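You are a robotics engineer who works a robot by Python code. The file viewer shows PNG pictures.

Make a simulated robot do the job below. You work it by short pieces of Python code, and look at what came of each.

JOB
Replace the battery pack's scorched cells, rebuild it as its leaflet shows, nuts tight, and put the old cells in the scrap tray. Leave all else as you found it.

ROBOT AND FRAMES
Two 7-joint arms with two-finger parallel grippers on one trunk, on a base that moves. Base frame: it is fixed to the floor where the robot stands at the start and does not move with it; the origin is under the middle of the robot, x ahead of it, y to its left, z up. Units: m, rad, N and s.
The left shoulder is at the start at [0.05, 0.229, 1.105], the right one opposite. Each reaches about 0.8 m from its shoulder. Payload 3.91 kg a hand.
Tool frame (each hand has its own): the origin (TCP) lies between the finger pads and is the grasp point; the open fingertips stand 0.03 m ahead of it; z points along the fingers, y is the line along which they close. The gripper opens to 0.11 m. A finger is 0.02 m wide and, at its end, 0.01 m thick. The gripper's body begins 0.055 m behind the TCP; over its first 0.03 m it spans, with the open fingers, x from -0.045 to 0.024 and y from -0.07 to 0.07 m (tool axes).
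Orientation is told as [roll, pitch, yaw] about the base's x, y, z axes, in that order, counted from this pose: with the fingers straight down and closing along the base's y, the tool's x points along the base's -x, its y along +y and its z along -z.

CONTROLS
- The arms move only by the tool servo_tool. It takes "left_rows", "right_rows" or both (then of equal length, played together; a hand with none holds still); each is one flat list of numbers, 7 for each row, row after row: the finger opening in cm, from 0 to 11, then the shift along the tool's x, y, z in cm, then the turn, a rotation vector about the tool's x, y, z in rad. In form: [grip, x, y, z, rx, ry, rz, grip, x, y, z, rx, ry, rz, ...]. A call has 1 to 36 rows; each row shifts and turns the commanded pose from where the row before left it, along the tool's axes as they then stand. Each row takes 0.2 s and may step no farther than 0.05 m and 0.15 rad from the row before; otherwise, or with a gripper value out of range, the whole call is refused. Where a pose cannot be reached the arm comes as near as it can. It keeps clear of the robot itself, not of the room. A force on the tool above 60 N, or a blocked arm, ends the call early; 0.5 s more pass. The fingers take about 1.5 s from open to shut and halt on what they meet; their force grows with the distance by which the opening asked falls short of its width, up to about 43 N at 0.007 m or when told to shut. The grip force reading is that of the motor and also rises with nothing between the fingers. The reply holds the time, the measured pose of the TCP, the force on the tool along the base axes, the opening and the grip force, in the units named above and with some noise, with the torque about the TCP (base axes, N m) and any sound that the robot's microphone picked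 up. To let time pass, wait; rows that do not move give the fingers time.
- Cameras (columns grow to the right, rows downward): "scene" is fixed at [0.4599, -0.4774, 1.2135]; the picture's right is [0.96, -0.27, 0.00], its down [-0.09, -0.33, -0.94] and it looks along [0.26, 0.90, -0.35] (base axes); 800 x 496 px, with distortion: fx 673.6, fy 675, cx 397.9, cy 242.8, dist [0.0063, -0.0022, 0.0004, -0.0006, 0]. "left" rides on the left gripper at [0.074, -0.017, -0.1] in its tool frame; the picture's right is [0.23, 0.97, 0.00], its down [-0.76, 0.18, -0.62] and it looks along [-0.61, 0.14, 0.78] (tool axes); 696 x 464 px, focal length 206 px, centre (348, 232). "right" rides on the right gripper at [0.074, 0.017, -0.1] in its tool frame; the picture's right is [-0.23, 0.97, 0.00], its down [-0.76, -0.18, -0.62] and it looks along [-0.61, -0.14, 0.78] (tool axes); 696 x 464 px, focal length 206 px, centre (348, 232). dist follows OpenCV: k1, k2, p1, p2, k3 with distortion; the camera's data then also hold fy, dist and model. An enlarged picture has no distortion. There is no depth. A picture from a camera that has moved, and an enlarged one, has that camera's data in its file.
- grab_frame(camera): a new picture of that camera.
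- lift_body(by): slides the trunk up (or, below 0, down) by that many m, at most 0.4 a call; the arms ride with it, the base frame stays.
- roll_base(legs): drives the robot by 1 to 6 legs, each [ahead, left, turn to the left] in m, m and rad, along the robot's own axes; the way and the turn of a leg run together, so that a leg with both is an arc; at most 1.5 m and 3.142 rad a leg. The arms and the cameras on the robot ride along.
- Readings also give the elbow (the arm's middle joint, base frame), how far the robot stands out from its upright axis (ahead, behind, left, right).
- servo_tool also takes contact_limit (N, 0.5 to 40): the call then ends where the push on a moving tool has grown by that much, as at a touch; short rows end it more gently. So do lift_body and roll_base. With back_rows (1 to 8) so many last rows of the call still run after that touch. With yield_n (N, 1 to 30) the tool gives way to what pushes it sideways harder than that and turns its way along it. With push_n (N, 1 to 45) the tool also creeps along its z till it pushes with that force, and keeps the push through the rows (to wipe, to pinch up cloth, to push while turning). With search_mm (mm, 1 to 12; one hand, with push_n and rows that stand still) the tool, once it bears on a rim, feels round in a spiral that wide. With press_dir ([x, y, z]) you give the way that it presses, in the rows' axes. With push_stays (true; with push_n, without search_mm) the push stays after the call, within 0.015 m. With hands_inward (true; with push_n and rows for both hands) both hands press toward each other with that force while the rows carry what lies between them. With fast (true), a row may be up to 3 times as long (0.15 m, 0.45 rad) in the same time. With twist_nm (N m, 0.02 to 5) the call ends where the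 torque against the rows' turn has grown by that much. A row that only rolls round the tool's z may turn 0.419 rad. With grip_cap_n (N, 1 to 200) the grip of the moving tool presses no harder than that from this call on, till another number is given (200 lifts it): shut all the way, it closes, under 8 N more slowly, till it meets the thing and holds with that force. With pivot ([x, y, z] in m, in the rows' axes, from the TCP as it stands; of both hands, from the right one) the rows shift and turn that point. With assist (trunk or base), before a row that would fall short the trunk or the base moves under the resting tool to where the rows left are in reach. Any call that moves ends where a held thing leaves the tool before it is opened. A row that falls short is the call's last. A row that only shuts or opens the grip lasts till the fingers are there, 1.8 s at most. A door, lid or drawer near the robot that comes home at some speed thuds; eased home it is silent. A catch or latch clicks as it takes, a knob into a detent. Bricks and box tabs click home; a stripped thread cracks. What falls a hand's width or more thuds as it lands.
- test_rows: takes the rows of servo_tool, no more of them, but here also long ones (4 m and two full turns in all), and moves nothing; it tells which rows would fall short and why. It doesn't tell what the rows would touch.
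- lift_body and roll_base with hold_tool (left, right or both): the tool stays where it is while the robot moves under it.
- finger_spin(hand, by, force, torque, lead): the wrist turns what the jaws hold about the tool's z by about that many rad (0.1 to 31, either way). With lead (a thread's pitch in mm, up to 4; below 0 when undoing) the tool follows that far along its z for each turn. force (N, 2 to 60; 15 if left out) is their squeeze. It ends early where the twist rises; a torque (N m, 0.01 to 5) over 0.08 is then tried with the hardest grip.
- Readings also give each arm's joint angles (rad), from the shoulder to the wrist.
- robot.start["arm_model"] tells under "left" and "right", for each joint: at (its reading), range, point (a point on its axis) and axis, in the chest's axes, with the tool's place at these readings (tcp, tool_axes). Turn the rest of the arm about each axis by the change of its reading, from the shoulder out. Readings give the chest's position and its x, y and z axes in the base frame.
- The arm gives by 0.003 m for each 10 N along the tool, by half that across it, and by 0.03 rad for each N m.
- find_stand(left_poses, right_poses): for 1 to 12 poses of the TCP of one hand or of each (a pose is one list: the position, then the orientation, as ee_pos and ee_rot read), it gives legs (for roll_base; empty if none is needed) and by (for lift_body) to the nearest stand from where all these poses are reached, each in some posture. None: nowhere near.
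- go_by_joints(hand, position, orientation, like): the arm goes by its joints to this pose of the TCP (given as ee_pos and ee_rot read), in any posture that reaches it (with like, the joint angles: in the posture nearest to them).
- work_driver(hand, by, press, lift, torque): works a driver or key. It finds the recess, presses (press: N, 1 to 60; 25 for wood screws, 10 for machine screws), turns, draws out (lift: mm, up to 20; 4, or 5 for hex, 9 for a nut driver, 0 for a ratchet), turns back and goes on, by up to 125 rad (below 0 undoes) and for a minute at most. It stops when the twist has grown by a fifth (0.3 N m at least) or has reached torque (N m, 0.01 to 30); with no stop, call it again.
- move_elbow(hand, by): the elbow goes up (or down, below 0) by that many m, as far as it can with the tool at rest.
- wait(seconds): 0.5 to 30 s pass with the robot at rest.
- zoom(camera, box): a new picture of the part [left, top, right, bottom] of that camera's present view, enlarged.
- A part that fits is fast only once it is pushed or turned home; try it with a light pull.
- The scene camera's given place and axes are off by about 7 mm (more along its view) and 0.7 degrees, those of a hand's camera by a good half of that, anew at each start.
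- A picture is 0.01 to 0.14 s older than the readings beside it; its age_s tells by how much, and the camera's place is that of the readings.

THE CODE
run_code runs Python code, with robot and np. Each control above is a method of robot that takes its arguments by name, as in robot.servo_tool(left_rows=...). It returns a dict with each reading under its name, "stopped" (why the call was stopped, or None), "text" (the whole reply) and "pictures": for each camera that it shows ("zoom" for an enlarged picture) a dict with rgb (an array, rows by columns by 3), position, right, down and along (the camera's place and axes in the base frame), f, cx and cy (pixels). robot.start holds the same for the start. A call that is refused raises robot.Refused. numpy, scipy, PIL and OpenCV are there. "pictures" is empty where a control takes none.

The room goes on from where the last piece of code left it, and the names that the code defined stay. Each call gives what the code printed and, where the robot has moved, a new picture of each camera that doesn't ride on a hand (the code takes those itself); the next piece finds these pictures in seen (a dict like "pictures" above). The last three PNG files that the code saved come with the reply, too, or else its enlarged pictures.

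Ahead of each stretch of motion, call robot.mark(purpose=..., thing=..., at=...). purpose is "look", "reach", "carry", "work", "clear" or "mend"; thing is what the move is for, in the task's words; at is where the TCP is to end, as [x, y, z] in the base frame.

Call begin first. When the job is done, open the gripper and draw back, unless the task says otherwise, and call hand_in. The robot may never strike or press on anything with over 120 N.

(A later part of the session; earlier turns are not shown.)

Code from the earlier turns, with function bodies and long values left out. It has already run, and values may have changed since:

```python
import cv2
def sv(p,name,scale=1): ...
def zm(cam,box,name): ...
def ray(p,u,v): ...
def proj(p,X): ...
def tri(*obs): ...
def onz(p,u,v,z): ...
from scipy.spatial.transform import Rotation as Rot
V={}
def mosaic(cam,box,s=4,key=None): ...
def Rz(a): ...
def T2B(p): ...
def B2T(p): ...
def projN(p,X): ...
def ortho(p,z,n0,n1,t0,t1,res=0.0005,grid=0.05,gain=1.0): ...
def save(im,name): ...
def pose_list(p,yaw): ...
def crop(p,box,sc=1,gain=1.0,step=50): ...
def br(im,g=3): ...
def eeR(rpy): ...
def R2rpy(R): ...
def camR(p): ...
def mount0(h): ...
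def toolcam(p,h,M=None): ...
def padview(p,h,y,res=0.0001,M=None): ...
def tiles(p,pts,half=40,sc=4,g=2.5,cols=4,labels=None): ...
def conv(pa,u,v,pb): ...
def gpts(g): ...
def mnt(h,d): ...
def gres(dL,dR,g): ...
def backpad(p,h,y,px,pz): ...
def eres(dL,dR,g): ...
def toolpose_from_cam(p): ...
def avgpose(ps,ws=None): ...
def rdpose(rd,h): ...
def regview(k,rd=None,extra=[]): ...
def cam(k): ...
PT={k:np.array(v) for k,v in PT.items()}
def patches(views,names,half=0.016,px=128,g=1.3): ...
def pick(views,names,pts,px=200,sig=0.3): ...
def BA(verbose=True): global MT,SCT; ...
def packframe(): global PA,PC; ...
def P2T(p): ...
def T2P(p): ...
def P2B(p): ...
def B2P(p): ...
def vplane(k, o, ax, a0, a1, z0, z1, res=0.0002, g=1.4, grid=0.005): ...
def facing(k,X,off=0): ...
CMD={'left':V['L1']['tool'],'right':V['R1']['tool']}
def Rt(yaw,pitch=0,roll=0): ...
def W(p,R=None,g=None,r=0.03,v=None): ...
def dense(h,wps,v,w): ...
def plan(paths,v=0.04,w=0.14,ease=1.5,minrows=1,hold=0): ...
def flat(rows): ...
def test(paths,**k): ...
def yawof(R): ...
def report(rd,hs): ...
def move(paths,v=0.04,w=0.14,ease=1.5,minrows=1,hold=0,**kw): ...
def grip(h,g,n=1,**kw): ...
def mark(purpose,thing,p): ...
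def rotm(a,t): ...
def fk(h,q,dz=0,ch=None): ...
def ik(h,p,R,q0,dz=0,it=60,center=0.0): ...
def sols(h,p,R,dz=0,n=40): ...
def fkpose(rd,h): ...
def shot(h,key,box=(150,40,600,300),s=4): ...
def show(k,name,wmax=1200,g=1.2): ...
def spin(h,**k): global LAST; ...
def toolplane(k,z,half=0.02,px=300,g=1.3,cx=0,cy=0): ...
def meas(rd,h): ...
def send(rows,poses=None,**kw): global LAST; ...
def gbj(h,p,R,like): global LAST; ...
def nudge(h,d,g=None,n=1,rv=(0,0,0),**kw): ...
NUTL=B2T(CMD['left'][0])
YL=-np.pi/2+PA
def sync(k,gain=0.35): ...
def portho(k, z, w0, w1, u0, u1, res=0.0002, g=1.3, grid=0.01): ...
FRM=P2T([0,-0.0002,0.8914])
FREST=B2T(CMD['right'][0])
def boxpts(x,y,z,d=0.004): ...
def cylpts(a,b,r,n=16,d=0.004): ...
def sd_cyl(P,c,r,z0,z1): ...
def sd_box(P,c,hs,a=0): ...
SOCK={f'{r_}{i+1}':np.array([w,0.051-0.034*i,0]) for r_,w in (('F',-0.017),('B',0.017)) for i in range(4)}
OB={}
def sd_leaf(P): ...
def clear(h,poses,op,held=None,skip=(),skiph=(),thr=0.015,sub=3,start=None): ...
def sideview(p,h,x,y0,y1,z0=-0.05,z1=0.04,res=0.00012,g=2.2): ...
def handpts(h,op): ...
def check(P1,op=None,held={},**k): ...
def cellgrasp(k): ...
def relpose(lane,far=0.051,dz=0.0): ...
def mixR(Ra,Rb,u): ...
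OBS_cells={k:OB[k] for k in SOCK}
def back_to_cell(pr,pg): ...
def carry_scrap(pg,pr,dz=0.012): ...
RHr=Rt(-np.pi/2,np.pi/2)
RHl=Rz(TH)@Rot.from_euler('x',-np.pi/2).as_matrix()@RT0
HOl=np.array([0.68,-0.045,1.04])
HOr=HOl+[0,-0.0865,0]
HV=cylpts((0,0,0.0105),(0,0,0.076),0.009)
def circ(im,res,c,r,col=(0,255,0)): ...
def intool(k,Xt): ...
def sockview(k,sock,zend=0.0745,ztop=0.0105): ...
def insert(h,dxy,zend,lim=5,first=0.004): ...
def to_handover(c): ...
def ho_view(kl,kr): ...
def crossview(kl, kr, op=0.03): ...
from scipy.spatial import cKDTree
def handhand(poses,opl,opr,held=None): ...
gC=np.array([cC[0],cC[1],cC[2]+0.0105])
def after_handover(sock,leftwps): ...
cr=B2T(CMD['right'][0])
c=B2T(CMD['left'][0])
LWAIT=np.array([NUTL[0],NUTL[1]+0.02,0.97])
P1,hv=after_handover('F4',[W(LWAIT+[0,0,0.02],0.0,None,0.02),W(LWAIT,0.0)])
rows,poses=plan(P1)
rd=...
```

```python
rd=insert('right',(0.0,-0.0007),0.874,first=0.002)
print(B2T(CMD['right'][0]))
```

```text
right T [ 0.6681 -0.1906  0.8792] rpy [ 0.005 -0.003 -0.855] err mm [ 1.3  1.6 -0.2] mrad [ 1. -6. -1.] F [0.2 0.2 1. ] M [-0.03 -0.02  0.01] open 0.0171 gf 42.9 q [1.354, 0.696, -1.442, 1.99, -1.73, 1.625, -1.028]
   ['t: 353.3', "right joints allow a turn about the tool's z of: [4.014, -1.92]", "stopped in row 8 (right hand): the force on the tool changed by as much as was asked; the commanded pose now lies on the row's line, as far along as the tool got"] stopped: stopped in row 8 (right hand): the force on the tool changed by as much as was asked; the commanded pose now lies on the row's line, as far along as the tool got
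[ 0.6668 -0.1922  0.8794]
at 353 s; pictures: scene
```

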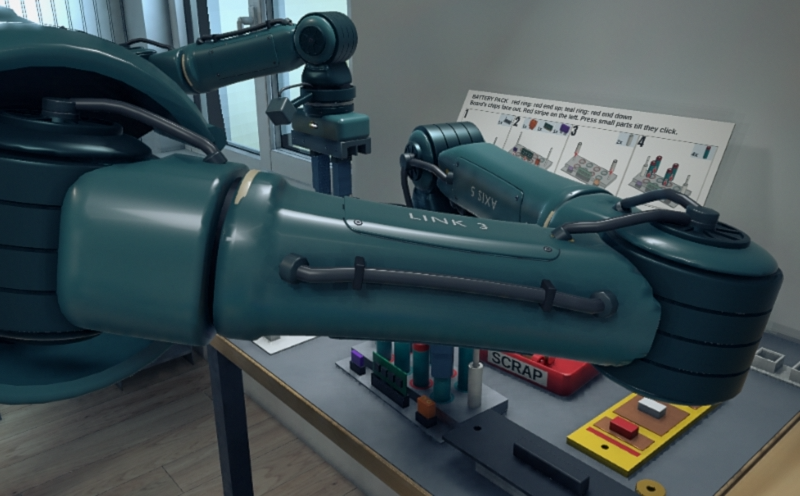

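```python
OB['F4']=OBS_cells['F4']
cr=B2T(CMD['right'][0]); CMD['right']=avgpose([CMD['right'],meas(rd,'right')],[0.6,0.4])
cr=B2T(CMD['right'][0]); Rc=CMD['right'][1]
P1={'right':[W(cr+[0,0,0.028],Rc,2.6,0.0,0.02),W(cr+[0.005,-0.003,0.085],Rc,7.8,0.03),W(FREST+[-0.005,0.005,0.10],0.0,None,0.04),W(FREST+[0,0,0.03],0.0,v=0.025)]}
rows,poses=plan(P1); print(rows['right'][:,0]); print([B2T(p).round(3).tolist() for p,_ in poses['right']])
if check(P1,op=2.6):
    mark('clear','new cell',cr+[0,0,0.06])
    rd=grip('right',2.6)
    mark('reach','yellow frame',FREST)
    rd=move(P1)
    mosaic('scene',[340,290,500,420],6,'S7'); show('S7','a.png',800)
    shot('right','R25',(150,0,520,300),5)
    save(np.vstack([ortho(cam(k),0.8075,0.71,0.92,-0.39,-0.30,0.0002,grid=0.01).transpose(1,0,2) for k in ['R12','R25']]),'b.png')
```

```text
[2.6 2.6 7.8 7.8 7.8 7.8 7.8 7.8 7.8 7.8 7.8 7.8 7.8]
[[0.667, -0.192, 0.886], [0.667, -0.192, 0.903], [0.67, -0.193, 0.936], [0.686, -0.209, 0.96], [0.707, -0.232, 0.956], [0.729, -0.254, 0.95], [0.75, -0.277, 0.945], [0.771, -0.299, 0.939], [0.793, -0.322, 0.932], [0.809, -0.339, 0.913], [0.813, -0.343, 0.889], [0.814, -0.344, 0.867], [0.815, -0.345, 0.86]]
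13 rows; every row is in reach
  clear right {'finger-B4': (5.5, 1), 'finger-board': (10.9, 0), 'finger-F3': (4.6, 0), 'finger-F4': (3.9, 0), 'finger-frame': (7.1, 12)}
right T [ 0.6681 -0.1907  0.8792] rpy [ 0.005 -0.003 -0.855] err mm [ 0.9  0.8 -0.2] mrad [ 1. -4. -1.] F [-0.4  0.3  0. ] M [-0.01  0.02 -0.02] open 0.0258 gf 0.0 q [1.354, 0.696, -1.443, 1.99, -1.73, 1.625, -1.028]
   ['t: 353.8', "right joints allow a turn about the tool's z of: [4.014, -1.92]"] stopped: None
right T [ 0.8153 -0.3439  0.859 ] rpy [ 0.001  0.    -0.001] err mm [ 0.3  1.1 -0.6] mrad [ 1. -0. -1.] F [ 0.1  0.9 -0.3] M [-0.01 -0.02  0.01] open 0.0778 gf 0.0 q [1.356, 0.742, -1.407, 1.309, -1.726, 1.55, -2.602]
   ['t: 357.0', "right joints allow a turn about the tool's z of: [5.585, -0.349]"] stopped: None
R25 tool [ 0.8148 -0.3444  0.8584] vs cmd mm [-0.2  0.6 -1.1] mrad [ 0.8  1.9 -0.7]
at 357 s; pictures: scene, a.png, b.png
```

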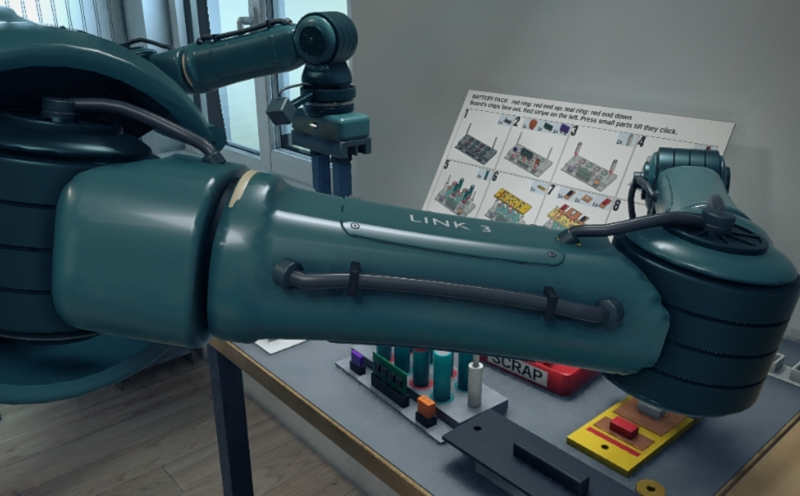

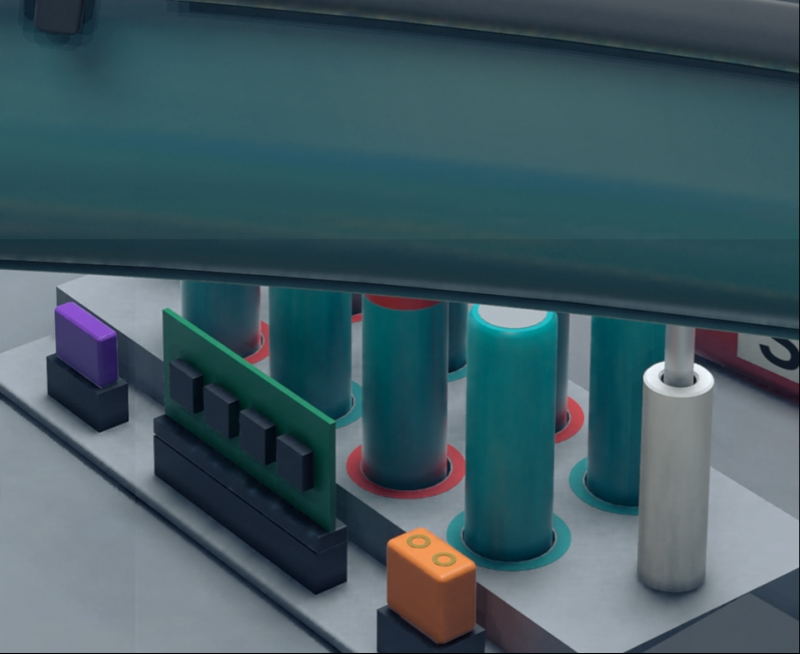

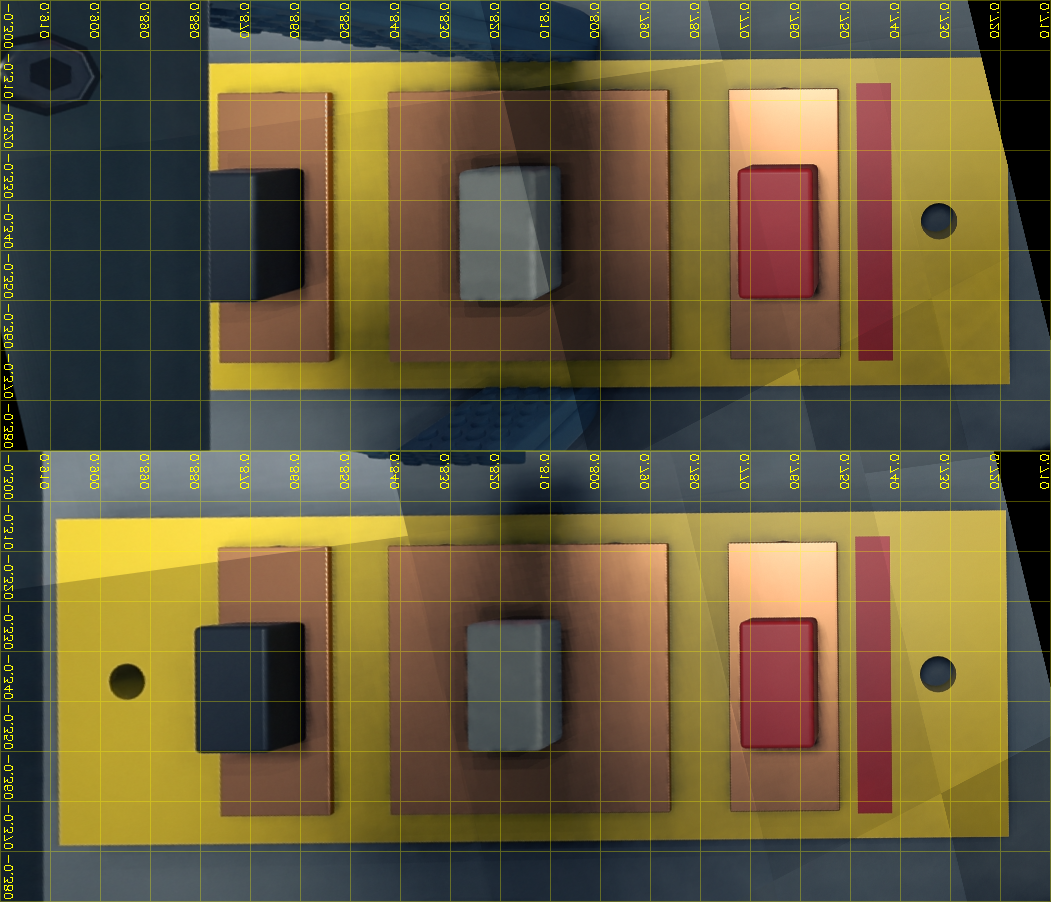

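```python
shot('left','L14',(0,20,300,220),5); show('L14','a.png',900)
save(np.vstack([portho('L14',0.8678,-0.035,0.035,-0.1,0.1),portho('S7',0.8678,-0.035,0.035,-0.1,0.1)]),'b.png')
```

```text
L14 tool [0.73   0.0804 0.9699] vs cmd mm [-1.1  0.5 -0.1] mrad [ 0.4  2.1 -3. ]
at 357 s; pictures: a.png, b.png
```

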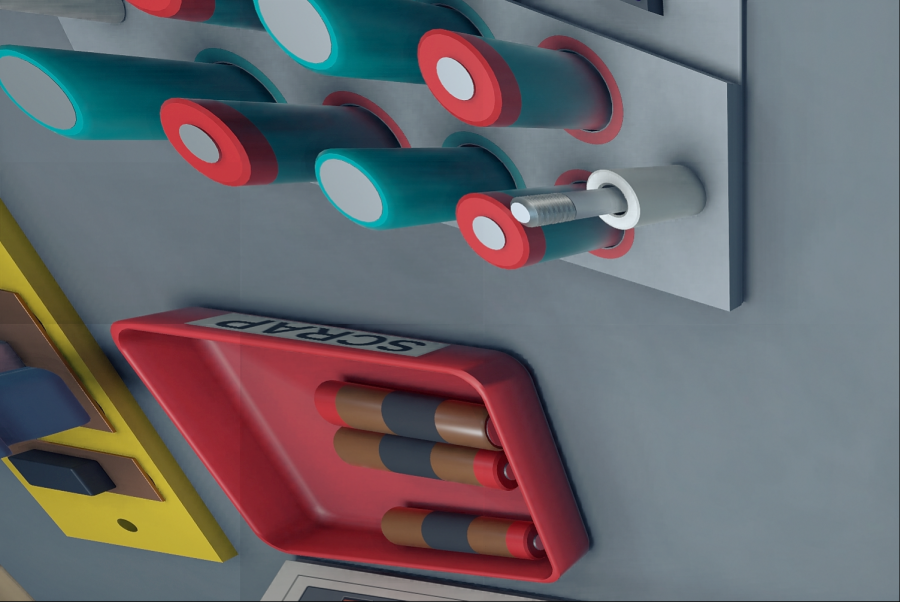

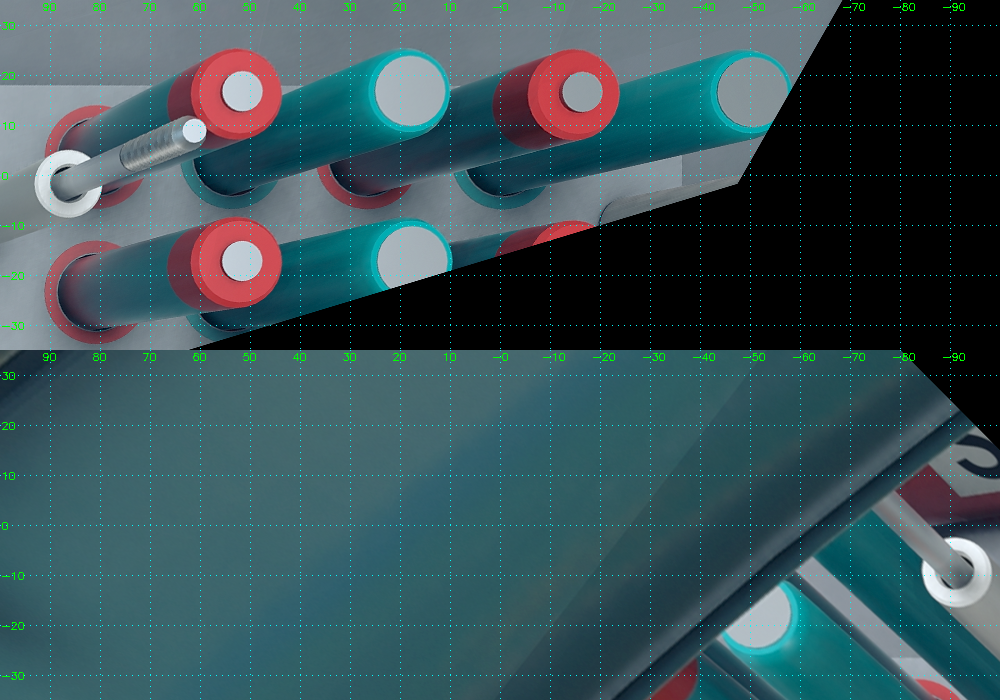

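```python
sync('R25',0.6)
rd=move({'right':[W([0.8137,-0.3453,0.8300],-0.007)]},v=0.012)
rd=grip('right',0.0)
del OB['frame']
HF=boxpts((-0.096,0.096),(-0.033,0.033),(0.023,0.0315),0.006)
c=B2T(CMD['right'][0]); hvF=P2T([0,0,0.9355])
P1={'right':[W(c+[0,0,0.02],-0.007,None,0.0,0.02),W(c+[-0.003,0.003,0.125],-0.1,None,0.045),W(hvF+[0,0,0.022],YL,None,0.012),W(hvF,YL,v=0.012)]}
if check(P1,op=6.6,held={'right':HF},skiph=['table']):
    mark('carry','yellow frame',FRM)
    rd=move(P1)
    shot('right','R26',(200,0,480,300),5); show('R26','a.png',800)
    mosaic('scene',[340,265,520,400],6,'S8'); show('S8','b.png',900)
```

```text
right T [ 0.8127 -0.3448  0.8305] rpy [ 0.003  0.002 -0.011] err mm [-1.   0.5  0.5] mrad [ 3.  2. -4.] F [-0.2  0.1  0.7] M [ 0.02 -0.07 -0.01] open 0.0778 gf 0.0 q [1.309, 0.738, -1.421, 1.297, -1.747, 1.494, -2.601]
   ['t: 358.1', "right joints allow a turn about the tool's z of: [5.585, -0.349]"] stopped: None
right T [ 0.8127 -0.3446  0.8306] rpy [ 0.001  0.    -0.009] err mm [-1.   0.7  0.6] mrad [ 1. -0. -2.] F [-0.2  0.3  0.7] M [-0.03  0.05 -0.01] open 0.0656 gf 43.0 q [1.309, 0.738, -1.419, 1.297, -1.747, 1.494, -2.601]
   ['t: 359.2', "right joints allow a turn about the tool's z of: [5.585, -0.349]"] stopped: None
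17 rows; every row is in reach
  clear right {'finger-table': (1.7, 0), 'held-PL': (4.0, 16), 'held-PR': (4.0, 16)}
right T [ 0.6874 -0.1423  0.9374] rpy [-0.004  0.    -1.635] err mm [-0.4 -0.3  1.9] mrad [0. 4. 4.] F [ 1.2 -0.1 -1.6] M [-0.04  0.04  0.01] open 0.0656 gf 43.2 q [1.435, 0.511, -1.358, 1.85, -1.644, 1.745, -0.204]
   ['t: 363.0', "right joints allow a turn about the tool's z of: [3.142, -2.793]"] stopped: None
R26 tool [ 0.6873 -0.1423  0.9361] vs cmd mm [-0.5 -0.2  0.6] mrad [-1.   2.9  3.7]
at 363 s; pictures: scene, a.png, b.png
```

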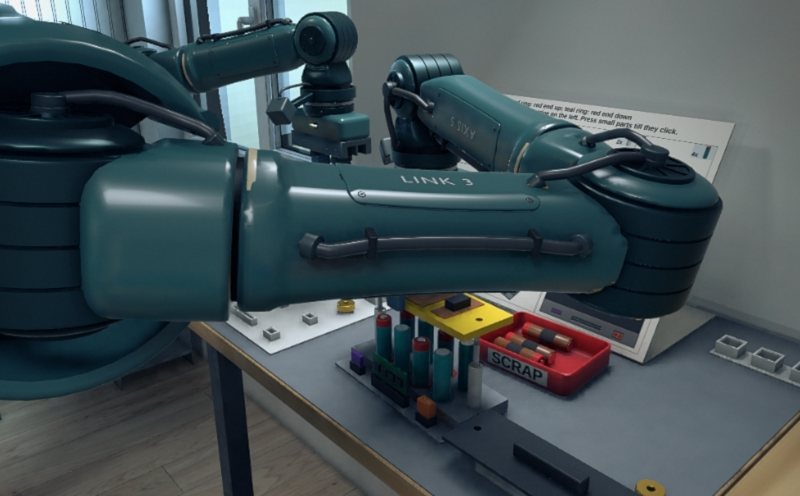

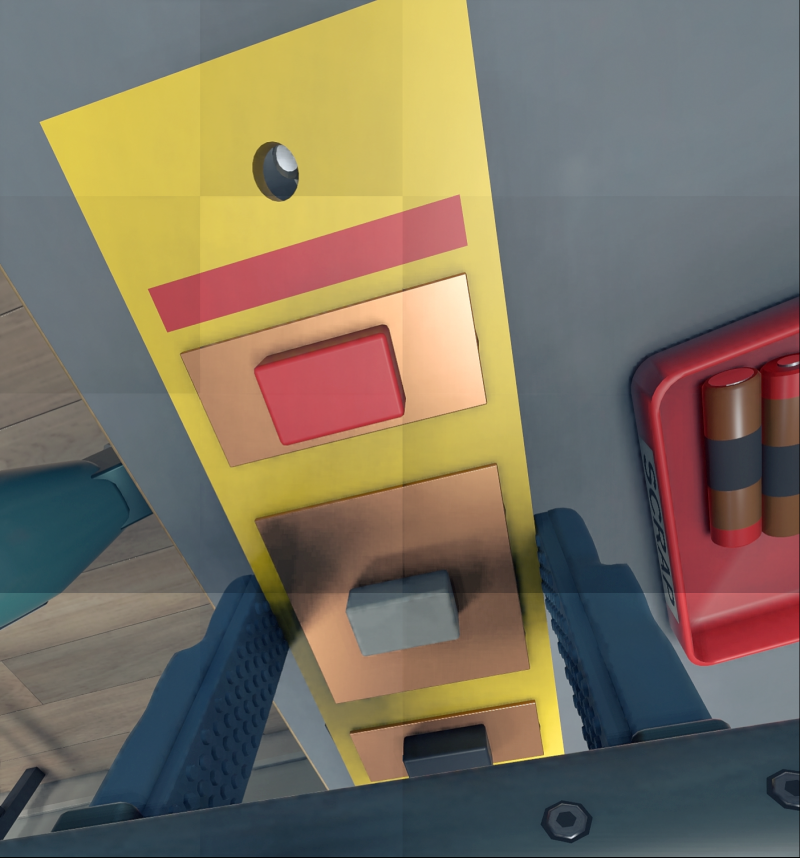

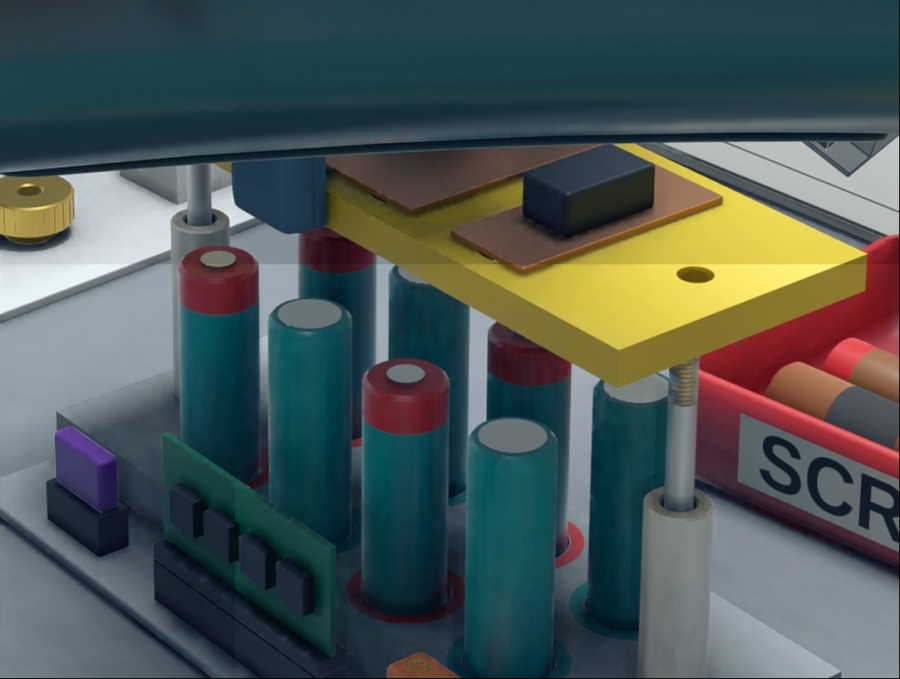

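```python
def toolmap(k,z,x0,x1,y0,y1,res=0.0002,g=1.2):
    q=toolcam(V[k],V[k]['cam']); X,Y=np.meshgrid(np.arange(x1,x0,-res),np.arange(y1,y0,-res))
    uv=projN(q,np.stack([X,Y,np.full_like(X,z)],-1)).astype(np.float32)
    im=cv2.remap(q['rgb'],uv[...,0]-.5,uv[...,1]-.5,cv2.INTER_CUBIC); im=(255*(im/255.)**(1/g)).astype(np.uint8)
    for y in (0.033,0,-0.033):
        i=int(round((y1-y)/res)); 
        if 0<=i<im.shape[0]: im[i,::6]=(0,0,255)
    for x in (0.082,0,0.096): im[::6,int(round((x1-x)/res))]=(0,0,255)
    return im
sp=intool('R26',PT['PL']); print(sp,intool('R26',PT['PR']))
save(np.hstack([toolplane('R26',0.0237,0.01,300,cx=0.082),toolplane('R26',sp[2],0.01,300,cx=0.082),toolplane('R11',0.023,0.01,300,cx=0.082)]),'a.png')
save(np.vstack([toolmap('R26',0.0237,-0.07,0.1,-0.037,0.037),toolmap('R11',0.023,-0.07,0.1,-0.037,0.037)]),'b.png')
save(np.hstack([portho('S8',0.9124,-0.04,0.04,-0.11,-0.04,0.00015),portho('S2',0.8679,-0.04,0.04,-0.11,-0.04,0.00015)]),'c.png')
```

```text
[0.0824 0.0009 0.0356] [-0.0817  0.0003  0.0359]
at 363 s; pictures: a.png, b.png, c.png
```

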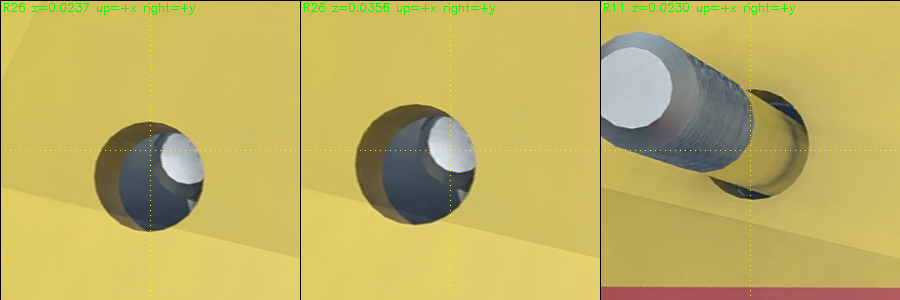

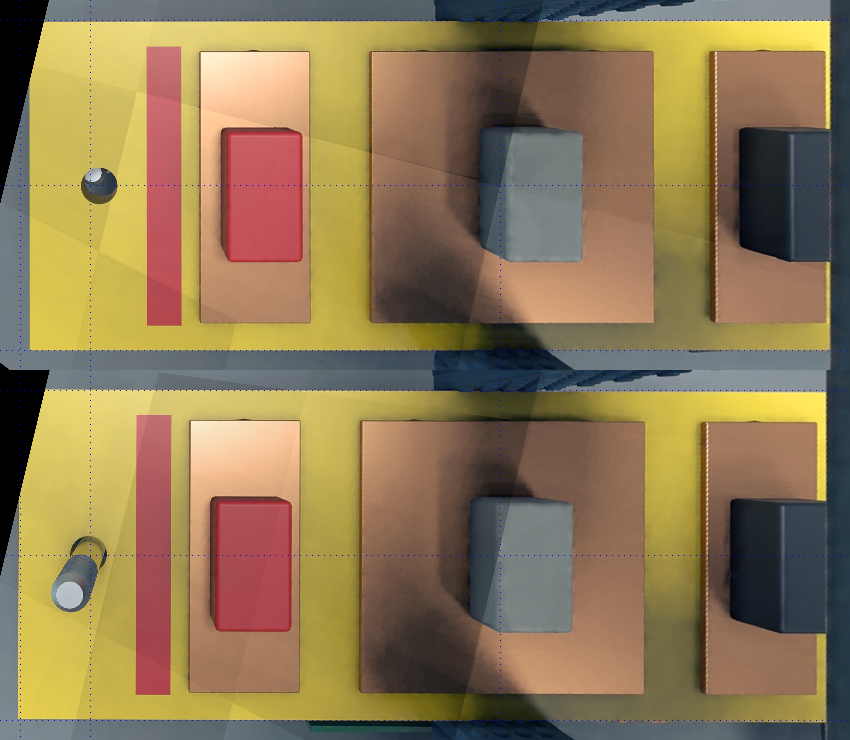

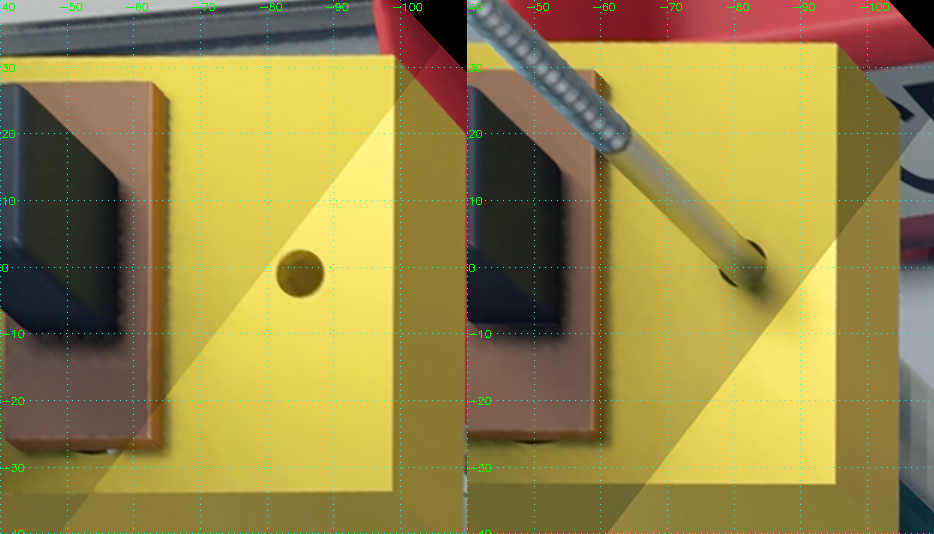

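```python
p,R_=CMD['right']; p1=B2T(p+R_@np.array([0.0023,0.00045,0]))
rd=move({'right':[W(p1-[0,0,0.0015],R_,None,0.001,0.0015),W(p1-[0,0,0.009],R_,None,0,0.002),W([p1[0],p1[1],0.888],R_)]},v=0.004,ease=0.5,contact_limit=7)
print(B2T(CMD['right'][0]))
mosaic('scene',[340,265,520,400],6,'S9'); show('S9','b.png',900)
save(np.hstack([portho('S9',0.8679,-0.04,0.04,-0.11,-0.04,0.00015),portho('S2',0.8679,-0.04,0.04,-0.11,-0.04,0.00015)]),'c.png')
```

```text
right T [ 0.6886 -0.1397  0.8984] rpy [-0.004  0.    -1.635] err mm [0.2 0.  0.1] mrad [0. 4. 4.] F [ 1.1 -0.1 -1.2] M [0.01 0.06 0.04] open 0.0656 gf 43.0 q [1.374, 0.508, -1.405, 1.841, -1.717, 1.684, -0.215]
   ['t: 366.6', "right joints allow a turn about the tool's z of: [3.316, -2.793]", "stopped in row 15 (right hand): the force on the tool changed by as much as was asked; the commanded pose now lies on the row's line, as far along as the tool got"] stopped: stopped in row 15 (right hand): the force on the tool changed by as much as was asked; the commanded pose now lies on the row's line, as far along as the tool got
[ 0.6884 -0.1397  0.8983]
at 367 s; pictures: scene, b.png, c.png
```

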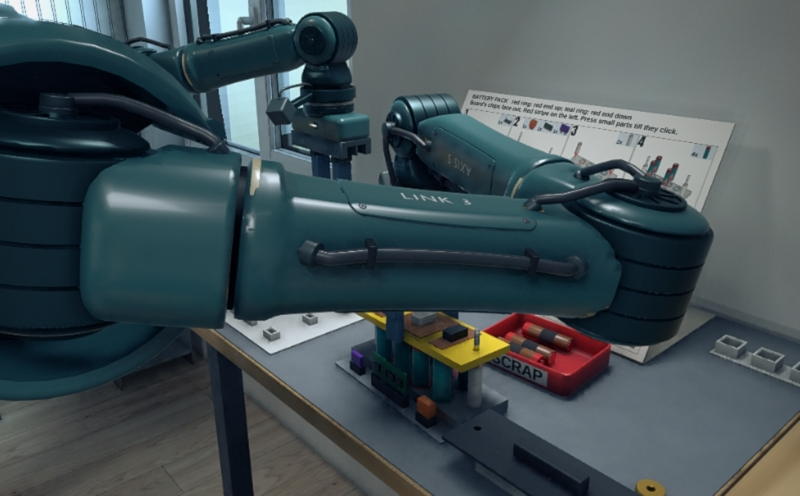

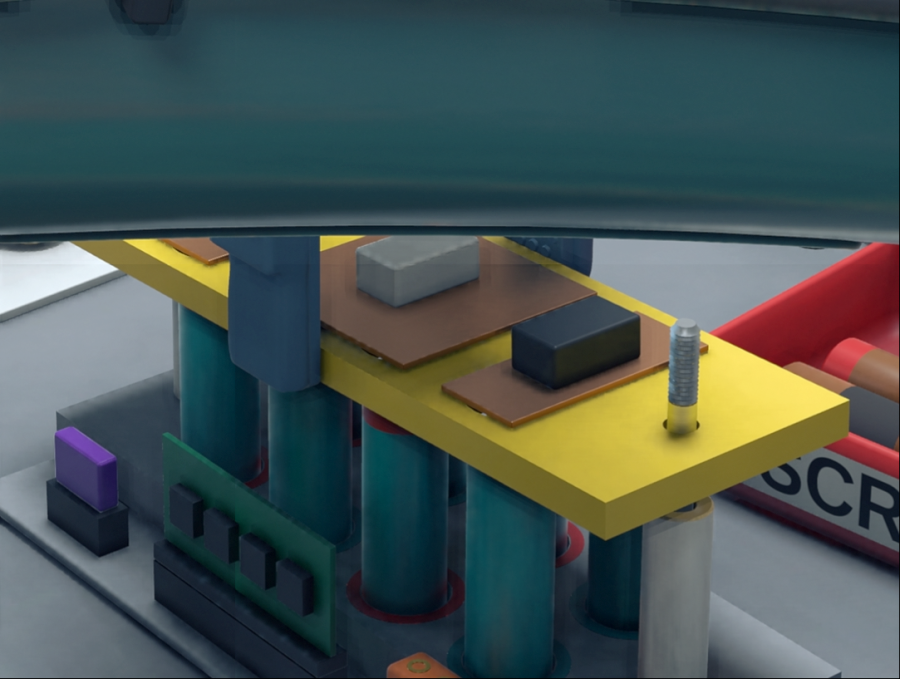

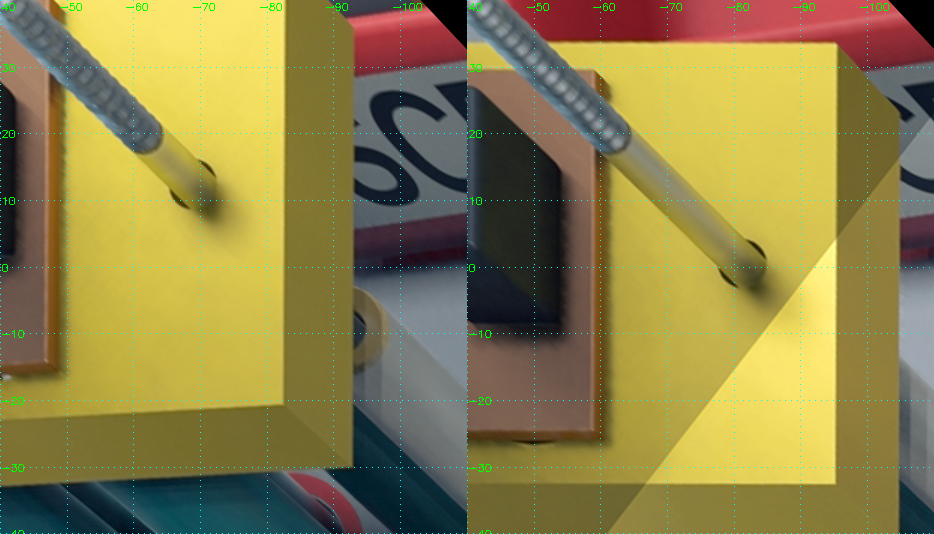

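```python
shot('right','R27',(200,0,480,300),5); shot('left','L15',(0,20,300,160),6)
show('L15','a.png',1100)
save(np.vstack([toolmap('R27',0.0237,-0.07,0.1,-0.037,0.037),toolmap('R26',0.0237,-0.07,0.1,-0.037,0.037)]),'b.png')
ax=Rz(PA)@np.array([0,-1,0])
save(np.vstack([vplane(k,P2T([-0.033,0,0]),ax,-0.11,0.11,0.835,0.895,0.0002) for k in ['S9','S2']]),'c.png')
```

```text
R27 tool [ 0.6879 -0.1396  0.898 ] vs cmd mm [-0.5  0.1 -0.4] mrad [-0.4  2.5  4.7]
L15 tool [0.7298 0.0808 0.9698] vs cmd mm [-1.3  0.9 -0.2] mrad [ 1.4  2.6 -2.6]
at 367 s; pictures: a.png, b.png, c.png
```

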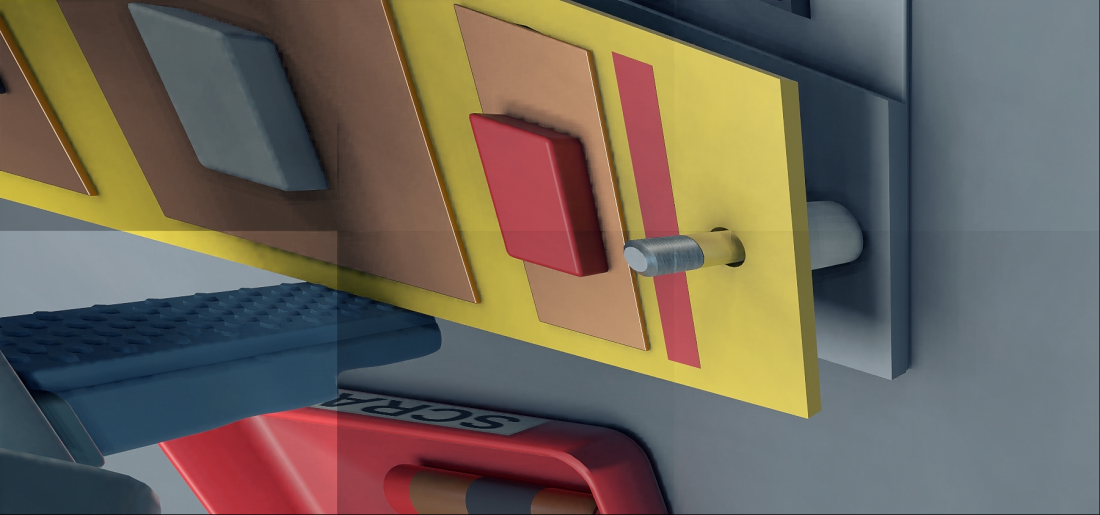

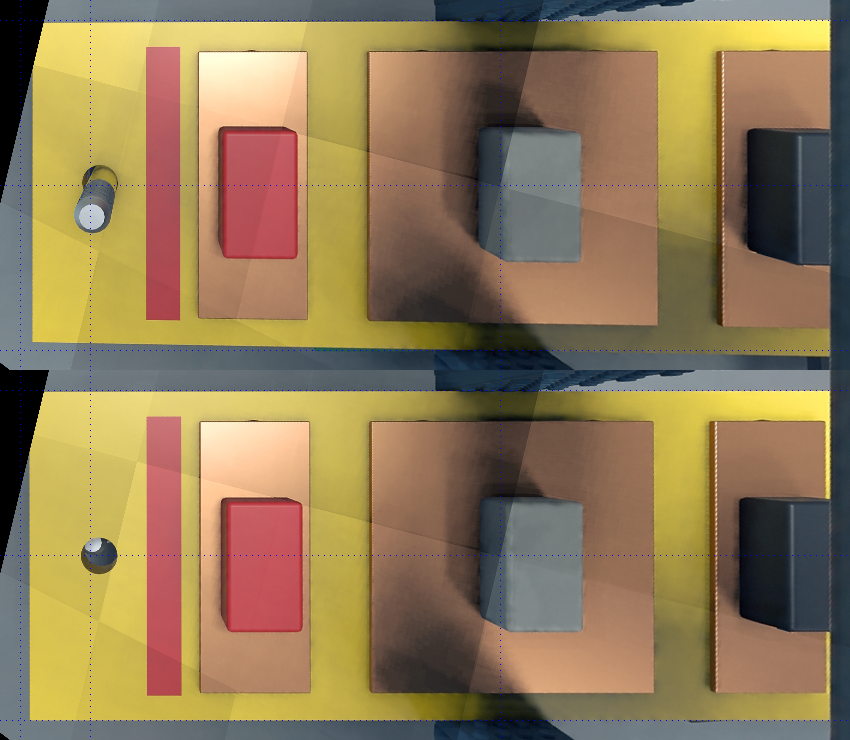

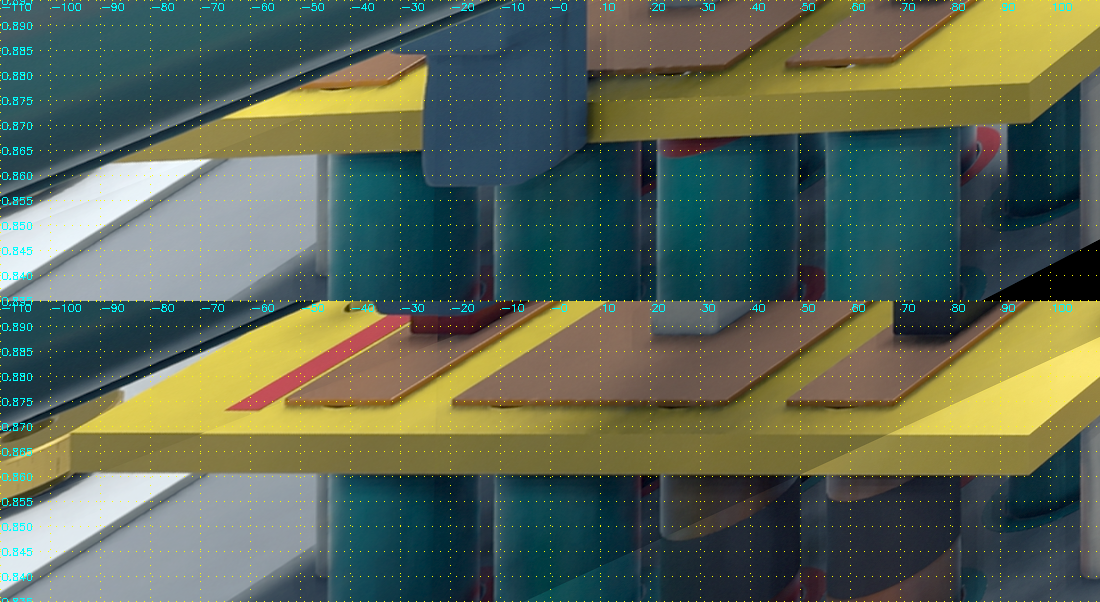

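```python
im=portho('S8',0.8678,-0.032,0.032,-0.068,0.068,0.00012,grid=0)
for k,v in SOCK.items():
    cv2.circle(im,(int(round((0.068-v[1])/0.00012*16)),int(round((0.032-v[0])/0.00012*16))),int((0.004 if k[1] in '13' else 0.007)/0.00012*16),(255,255,0),1,cv2.LINE_AA,4)
save(im,'a.png')
sv(robot.zoom(camera='scene',box=[405,335,495,410])['pictures']['zoom'],'b.png')
```

```text
at 367 s; pictures: a.png, b.png
```

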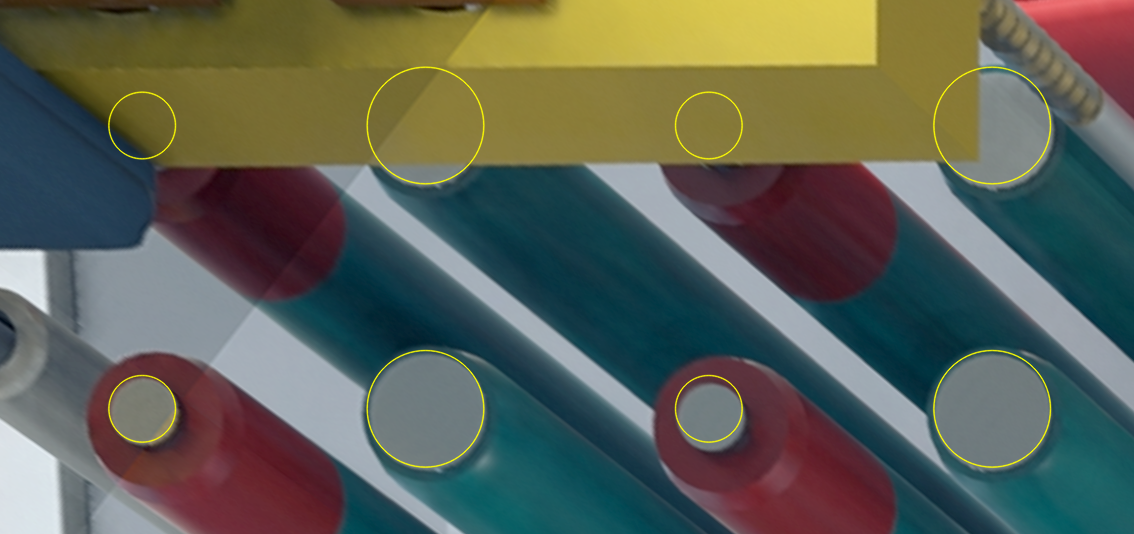

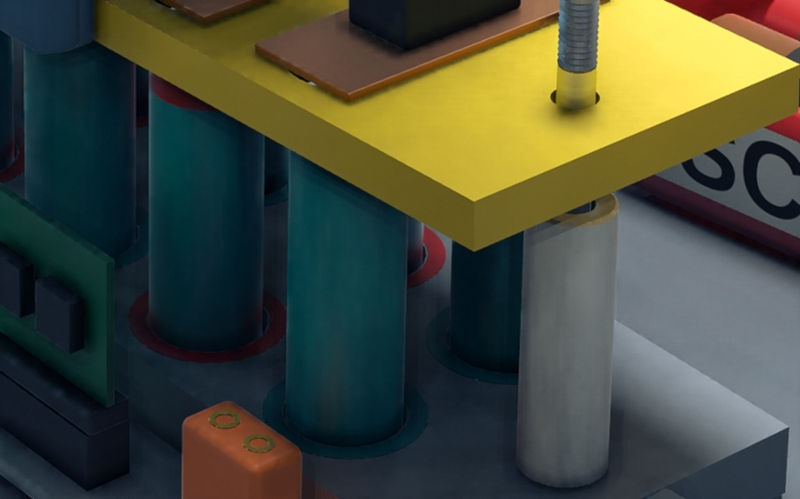

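```python
def ppatch(k,w,u,z,half=0.006,px=240,rs=()):
    res=2*half/px; im=portho(k,z,w-half+res/4,w+half,u-half+res/4,u+half,res,1.3,0)
    im[px//2,::5]=(0,255,255); im[::5,px//2]=(0,255,255)
    for r_ in rs: circ(im,res,(0,0),r_)
    cv2.putText(im,f'{k} z={z:.4f}',(2,11),0,0.4,(255,0,0),1); im[0]=0; im[:,0]=0
    return im
r1=np.hstack([ppatch('R27',0,0.082,0.9003,rs=[.002]),ppatch('R27',0,0.082,0.870,rs=[.0036]),ppatch('L15',0,0.082,0.9003,rs=[.002]),ppatch('L15',0,0.082,0.870,rs=[.0036])])
r2=np.hstack([ppatch('S9',0,-0.082,0.9003,rs=[.002]),ppatch('S9',0,-0.082,0.8774,rs=[.0036]),ppatch('S2',0,-0.082,0.9003,rs=[.002]),ppatch('S2',0,-0.082,0.8679,rs=[.0036])])
save(np.vstack([r1,r2]),'a.png')
```

```text
at 367 s; pictures: a.png
```

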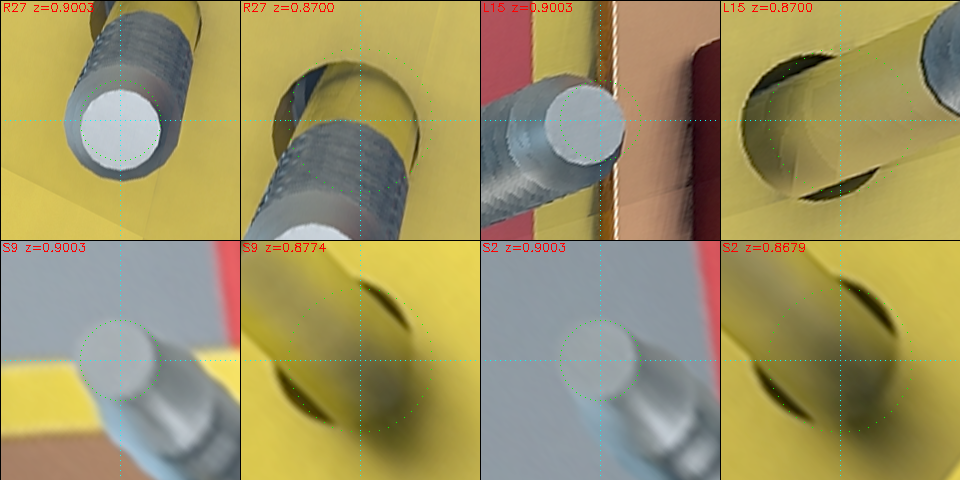

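```python
p,R_=CMD['right']; pv=np.array([0,0,0.028])
pa=p+R_@np.array([-0.0007,-0.0003,-0.0002]); Ra=Rz(-0.003)@R_
Rb=Ra@Rot.from_rotvec([0,0.044,0]).as_matrix(); pb=pa+Ra@pv-Rb@pv+np.array([0,0,-0.0068])
mark('mend','yellow frame',B2T(pb))
rd=move({'right':[dict(p=pa,R=Ra,g=None,r=0,v=0.0006),dict(p=pb,R=Rb,g=None,r=0,v=0.0015),dict(p=pb-[0,0,0.003],R=Rb,g=None,r=0,v=0.001)]},ease=0.01,contact_limit=5)
print(B2T(CMD['right'][0]),B2T(pb))
mosaic('scene',[340,265,520,400],6,'S10')
save(np.vstack([vplane(k,P2T([-0.033,0,0]),ax,-0.11,0.11,0.835,0.895,0.0002) for k in ['S10','S2']]),'c.png')
```

```text
right T [ 0.6889 -0.1406  0.893 ] rpy [-0.002  0.04  -1.642] err mm [0.9 0.8 0.1] mrad [4. 2. 0.] F [0.  0.  0.3] M [-0.06  0.01 -0.02] open 0.0656 gf 42.9 q [1.351, 0.536, -1.395, 1.854, -1.723, 1.644, -0.225]
   ['t: 368.9', "right joints allow a turn about the tool's z of: [3.316, -2.793]", "stopped in row 9 (right hand): the force on the tool changed by as much as was asked; the commanded pose now lies on the row's line, as far along as the tool got"] stopped: stopped in row 9 (right hand): the force on the tool changed by as much as was asked; the commanded pose now lies on the row's line, as far along as the tool got
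[ 0.688  -0.1414  0.8929] [ 0.688  -0.1417  0.8917]
at 369 s; pictures: scene, c.png
```

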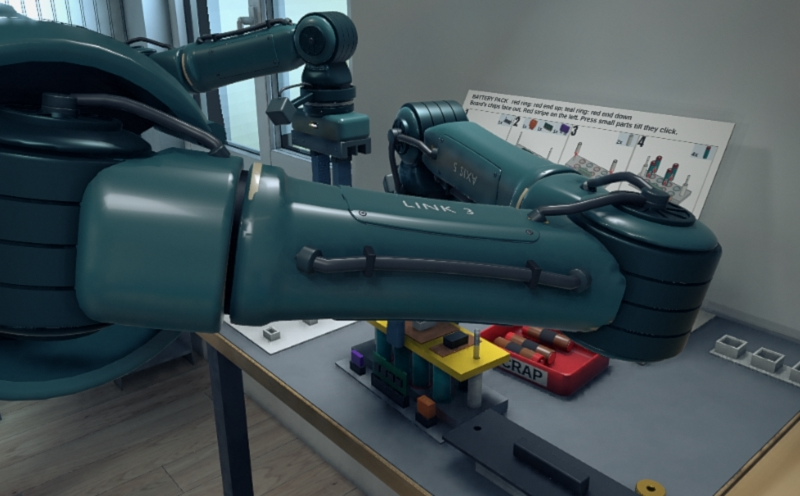

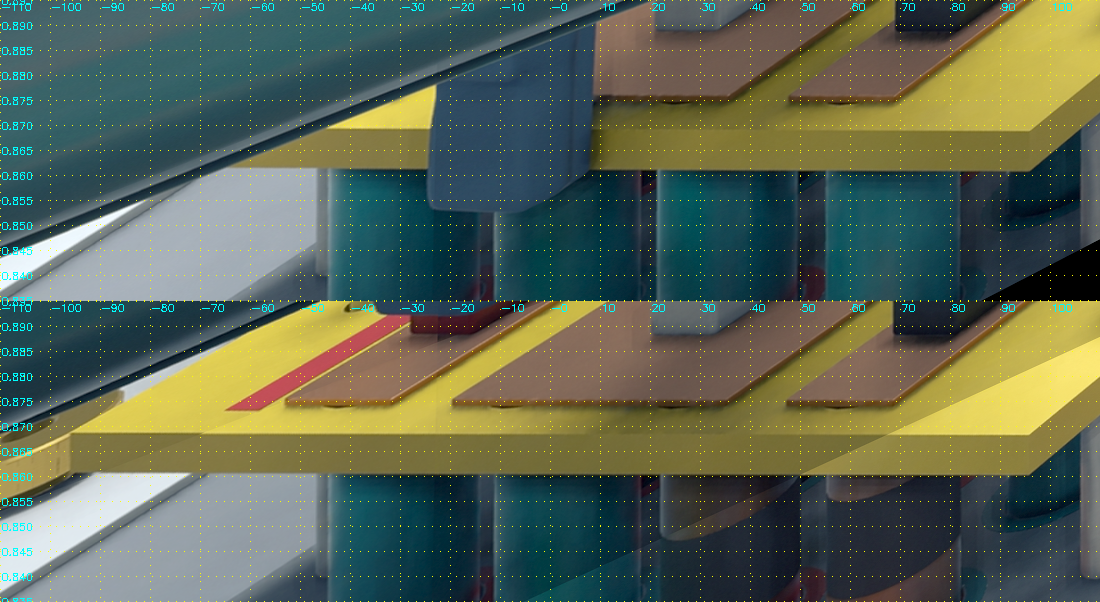

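```python
OB['frame2']=lambda P:np.minimum(sd_box(P,P2T([0,0,0.865]),np.array([0.033,0.096,0.005]),PA),sd_box(P,P2T([0,0,0.873]),np.array([0.012,0.058,0.007]),PA))
c=B2T(CMD['right'][0]); pr_=P2T([0,0,0.925])
mark('clear','yellow frame',pr_)
rd=grip('right',7.8)
rd=move({'right':[W(c+[0,0,0.024],YL,7.8,0.0,0.012),W(pr_,YL,0.0,v=0.003)]},ease=1.0)
mosaic('scene',[340,265,520,400],6,'S11')
save(np.vstack([vplane(k,P2T([-0.033,0,0]),ax,-0.11,0.11,0.845,0.905,0.0002) for k in ['S11','S2']]),'c.png')
shot('right','R28',(200,0,480,300),5)
save(np.vstack([portho(k,0.8679,-0.04,0.04,-0.11,0.11) for k in ['R28','R10']]),'a.png')
```

```text
right T [ 0.689  -0.1407  0.893 ] rpy [-0.001  0.044 -1.642] err mm [1.  0.8 0.1] mrad [8. 0. 0.] F [-0.3 -0.2 -0.2] M [ 0.    0.   -0.03] open 0.0778 gf 0.1 q [1.349, 0.539, -1.393, 1.857, -1.726, 1.641, -0.225]
   ['t: 369.4', "right joints allow a turn about the tool's z of: [3.316, -2.793]"] stopped: None
right T [ 0.6881 -0.1422  0.924 ] rpy [ 0.001  0.007 -1.642] err mm [ 0.3 -0.1 -1. ] mrad [ 7. -1. -3.] F [0.  0.3 0.7] M [ 0.02 -0.01  0.  ] open 0.0 gf 26.7 q [1.414, 0.518, -1.367, 1.852, -1.669, 1.721, -0.208]
   ['t: 371.0', "right joints allow a turn about the tool's z of: [3.142, -2.793]"] stopped: None
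R28 tool [ 0.6882 -0.1429  0.9244] vs cmd mm [ 0.4 -0.8 -0.6] mrad [ 7.5 -2.2 -1.7]
at 371 s; pictures: scene, c.png, a.png
```

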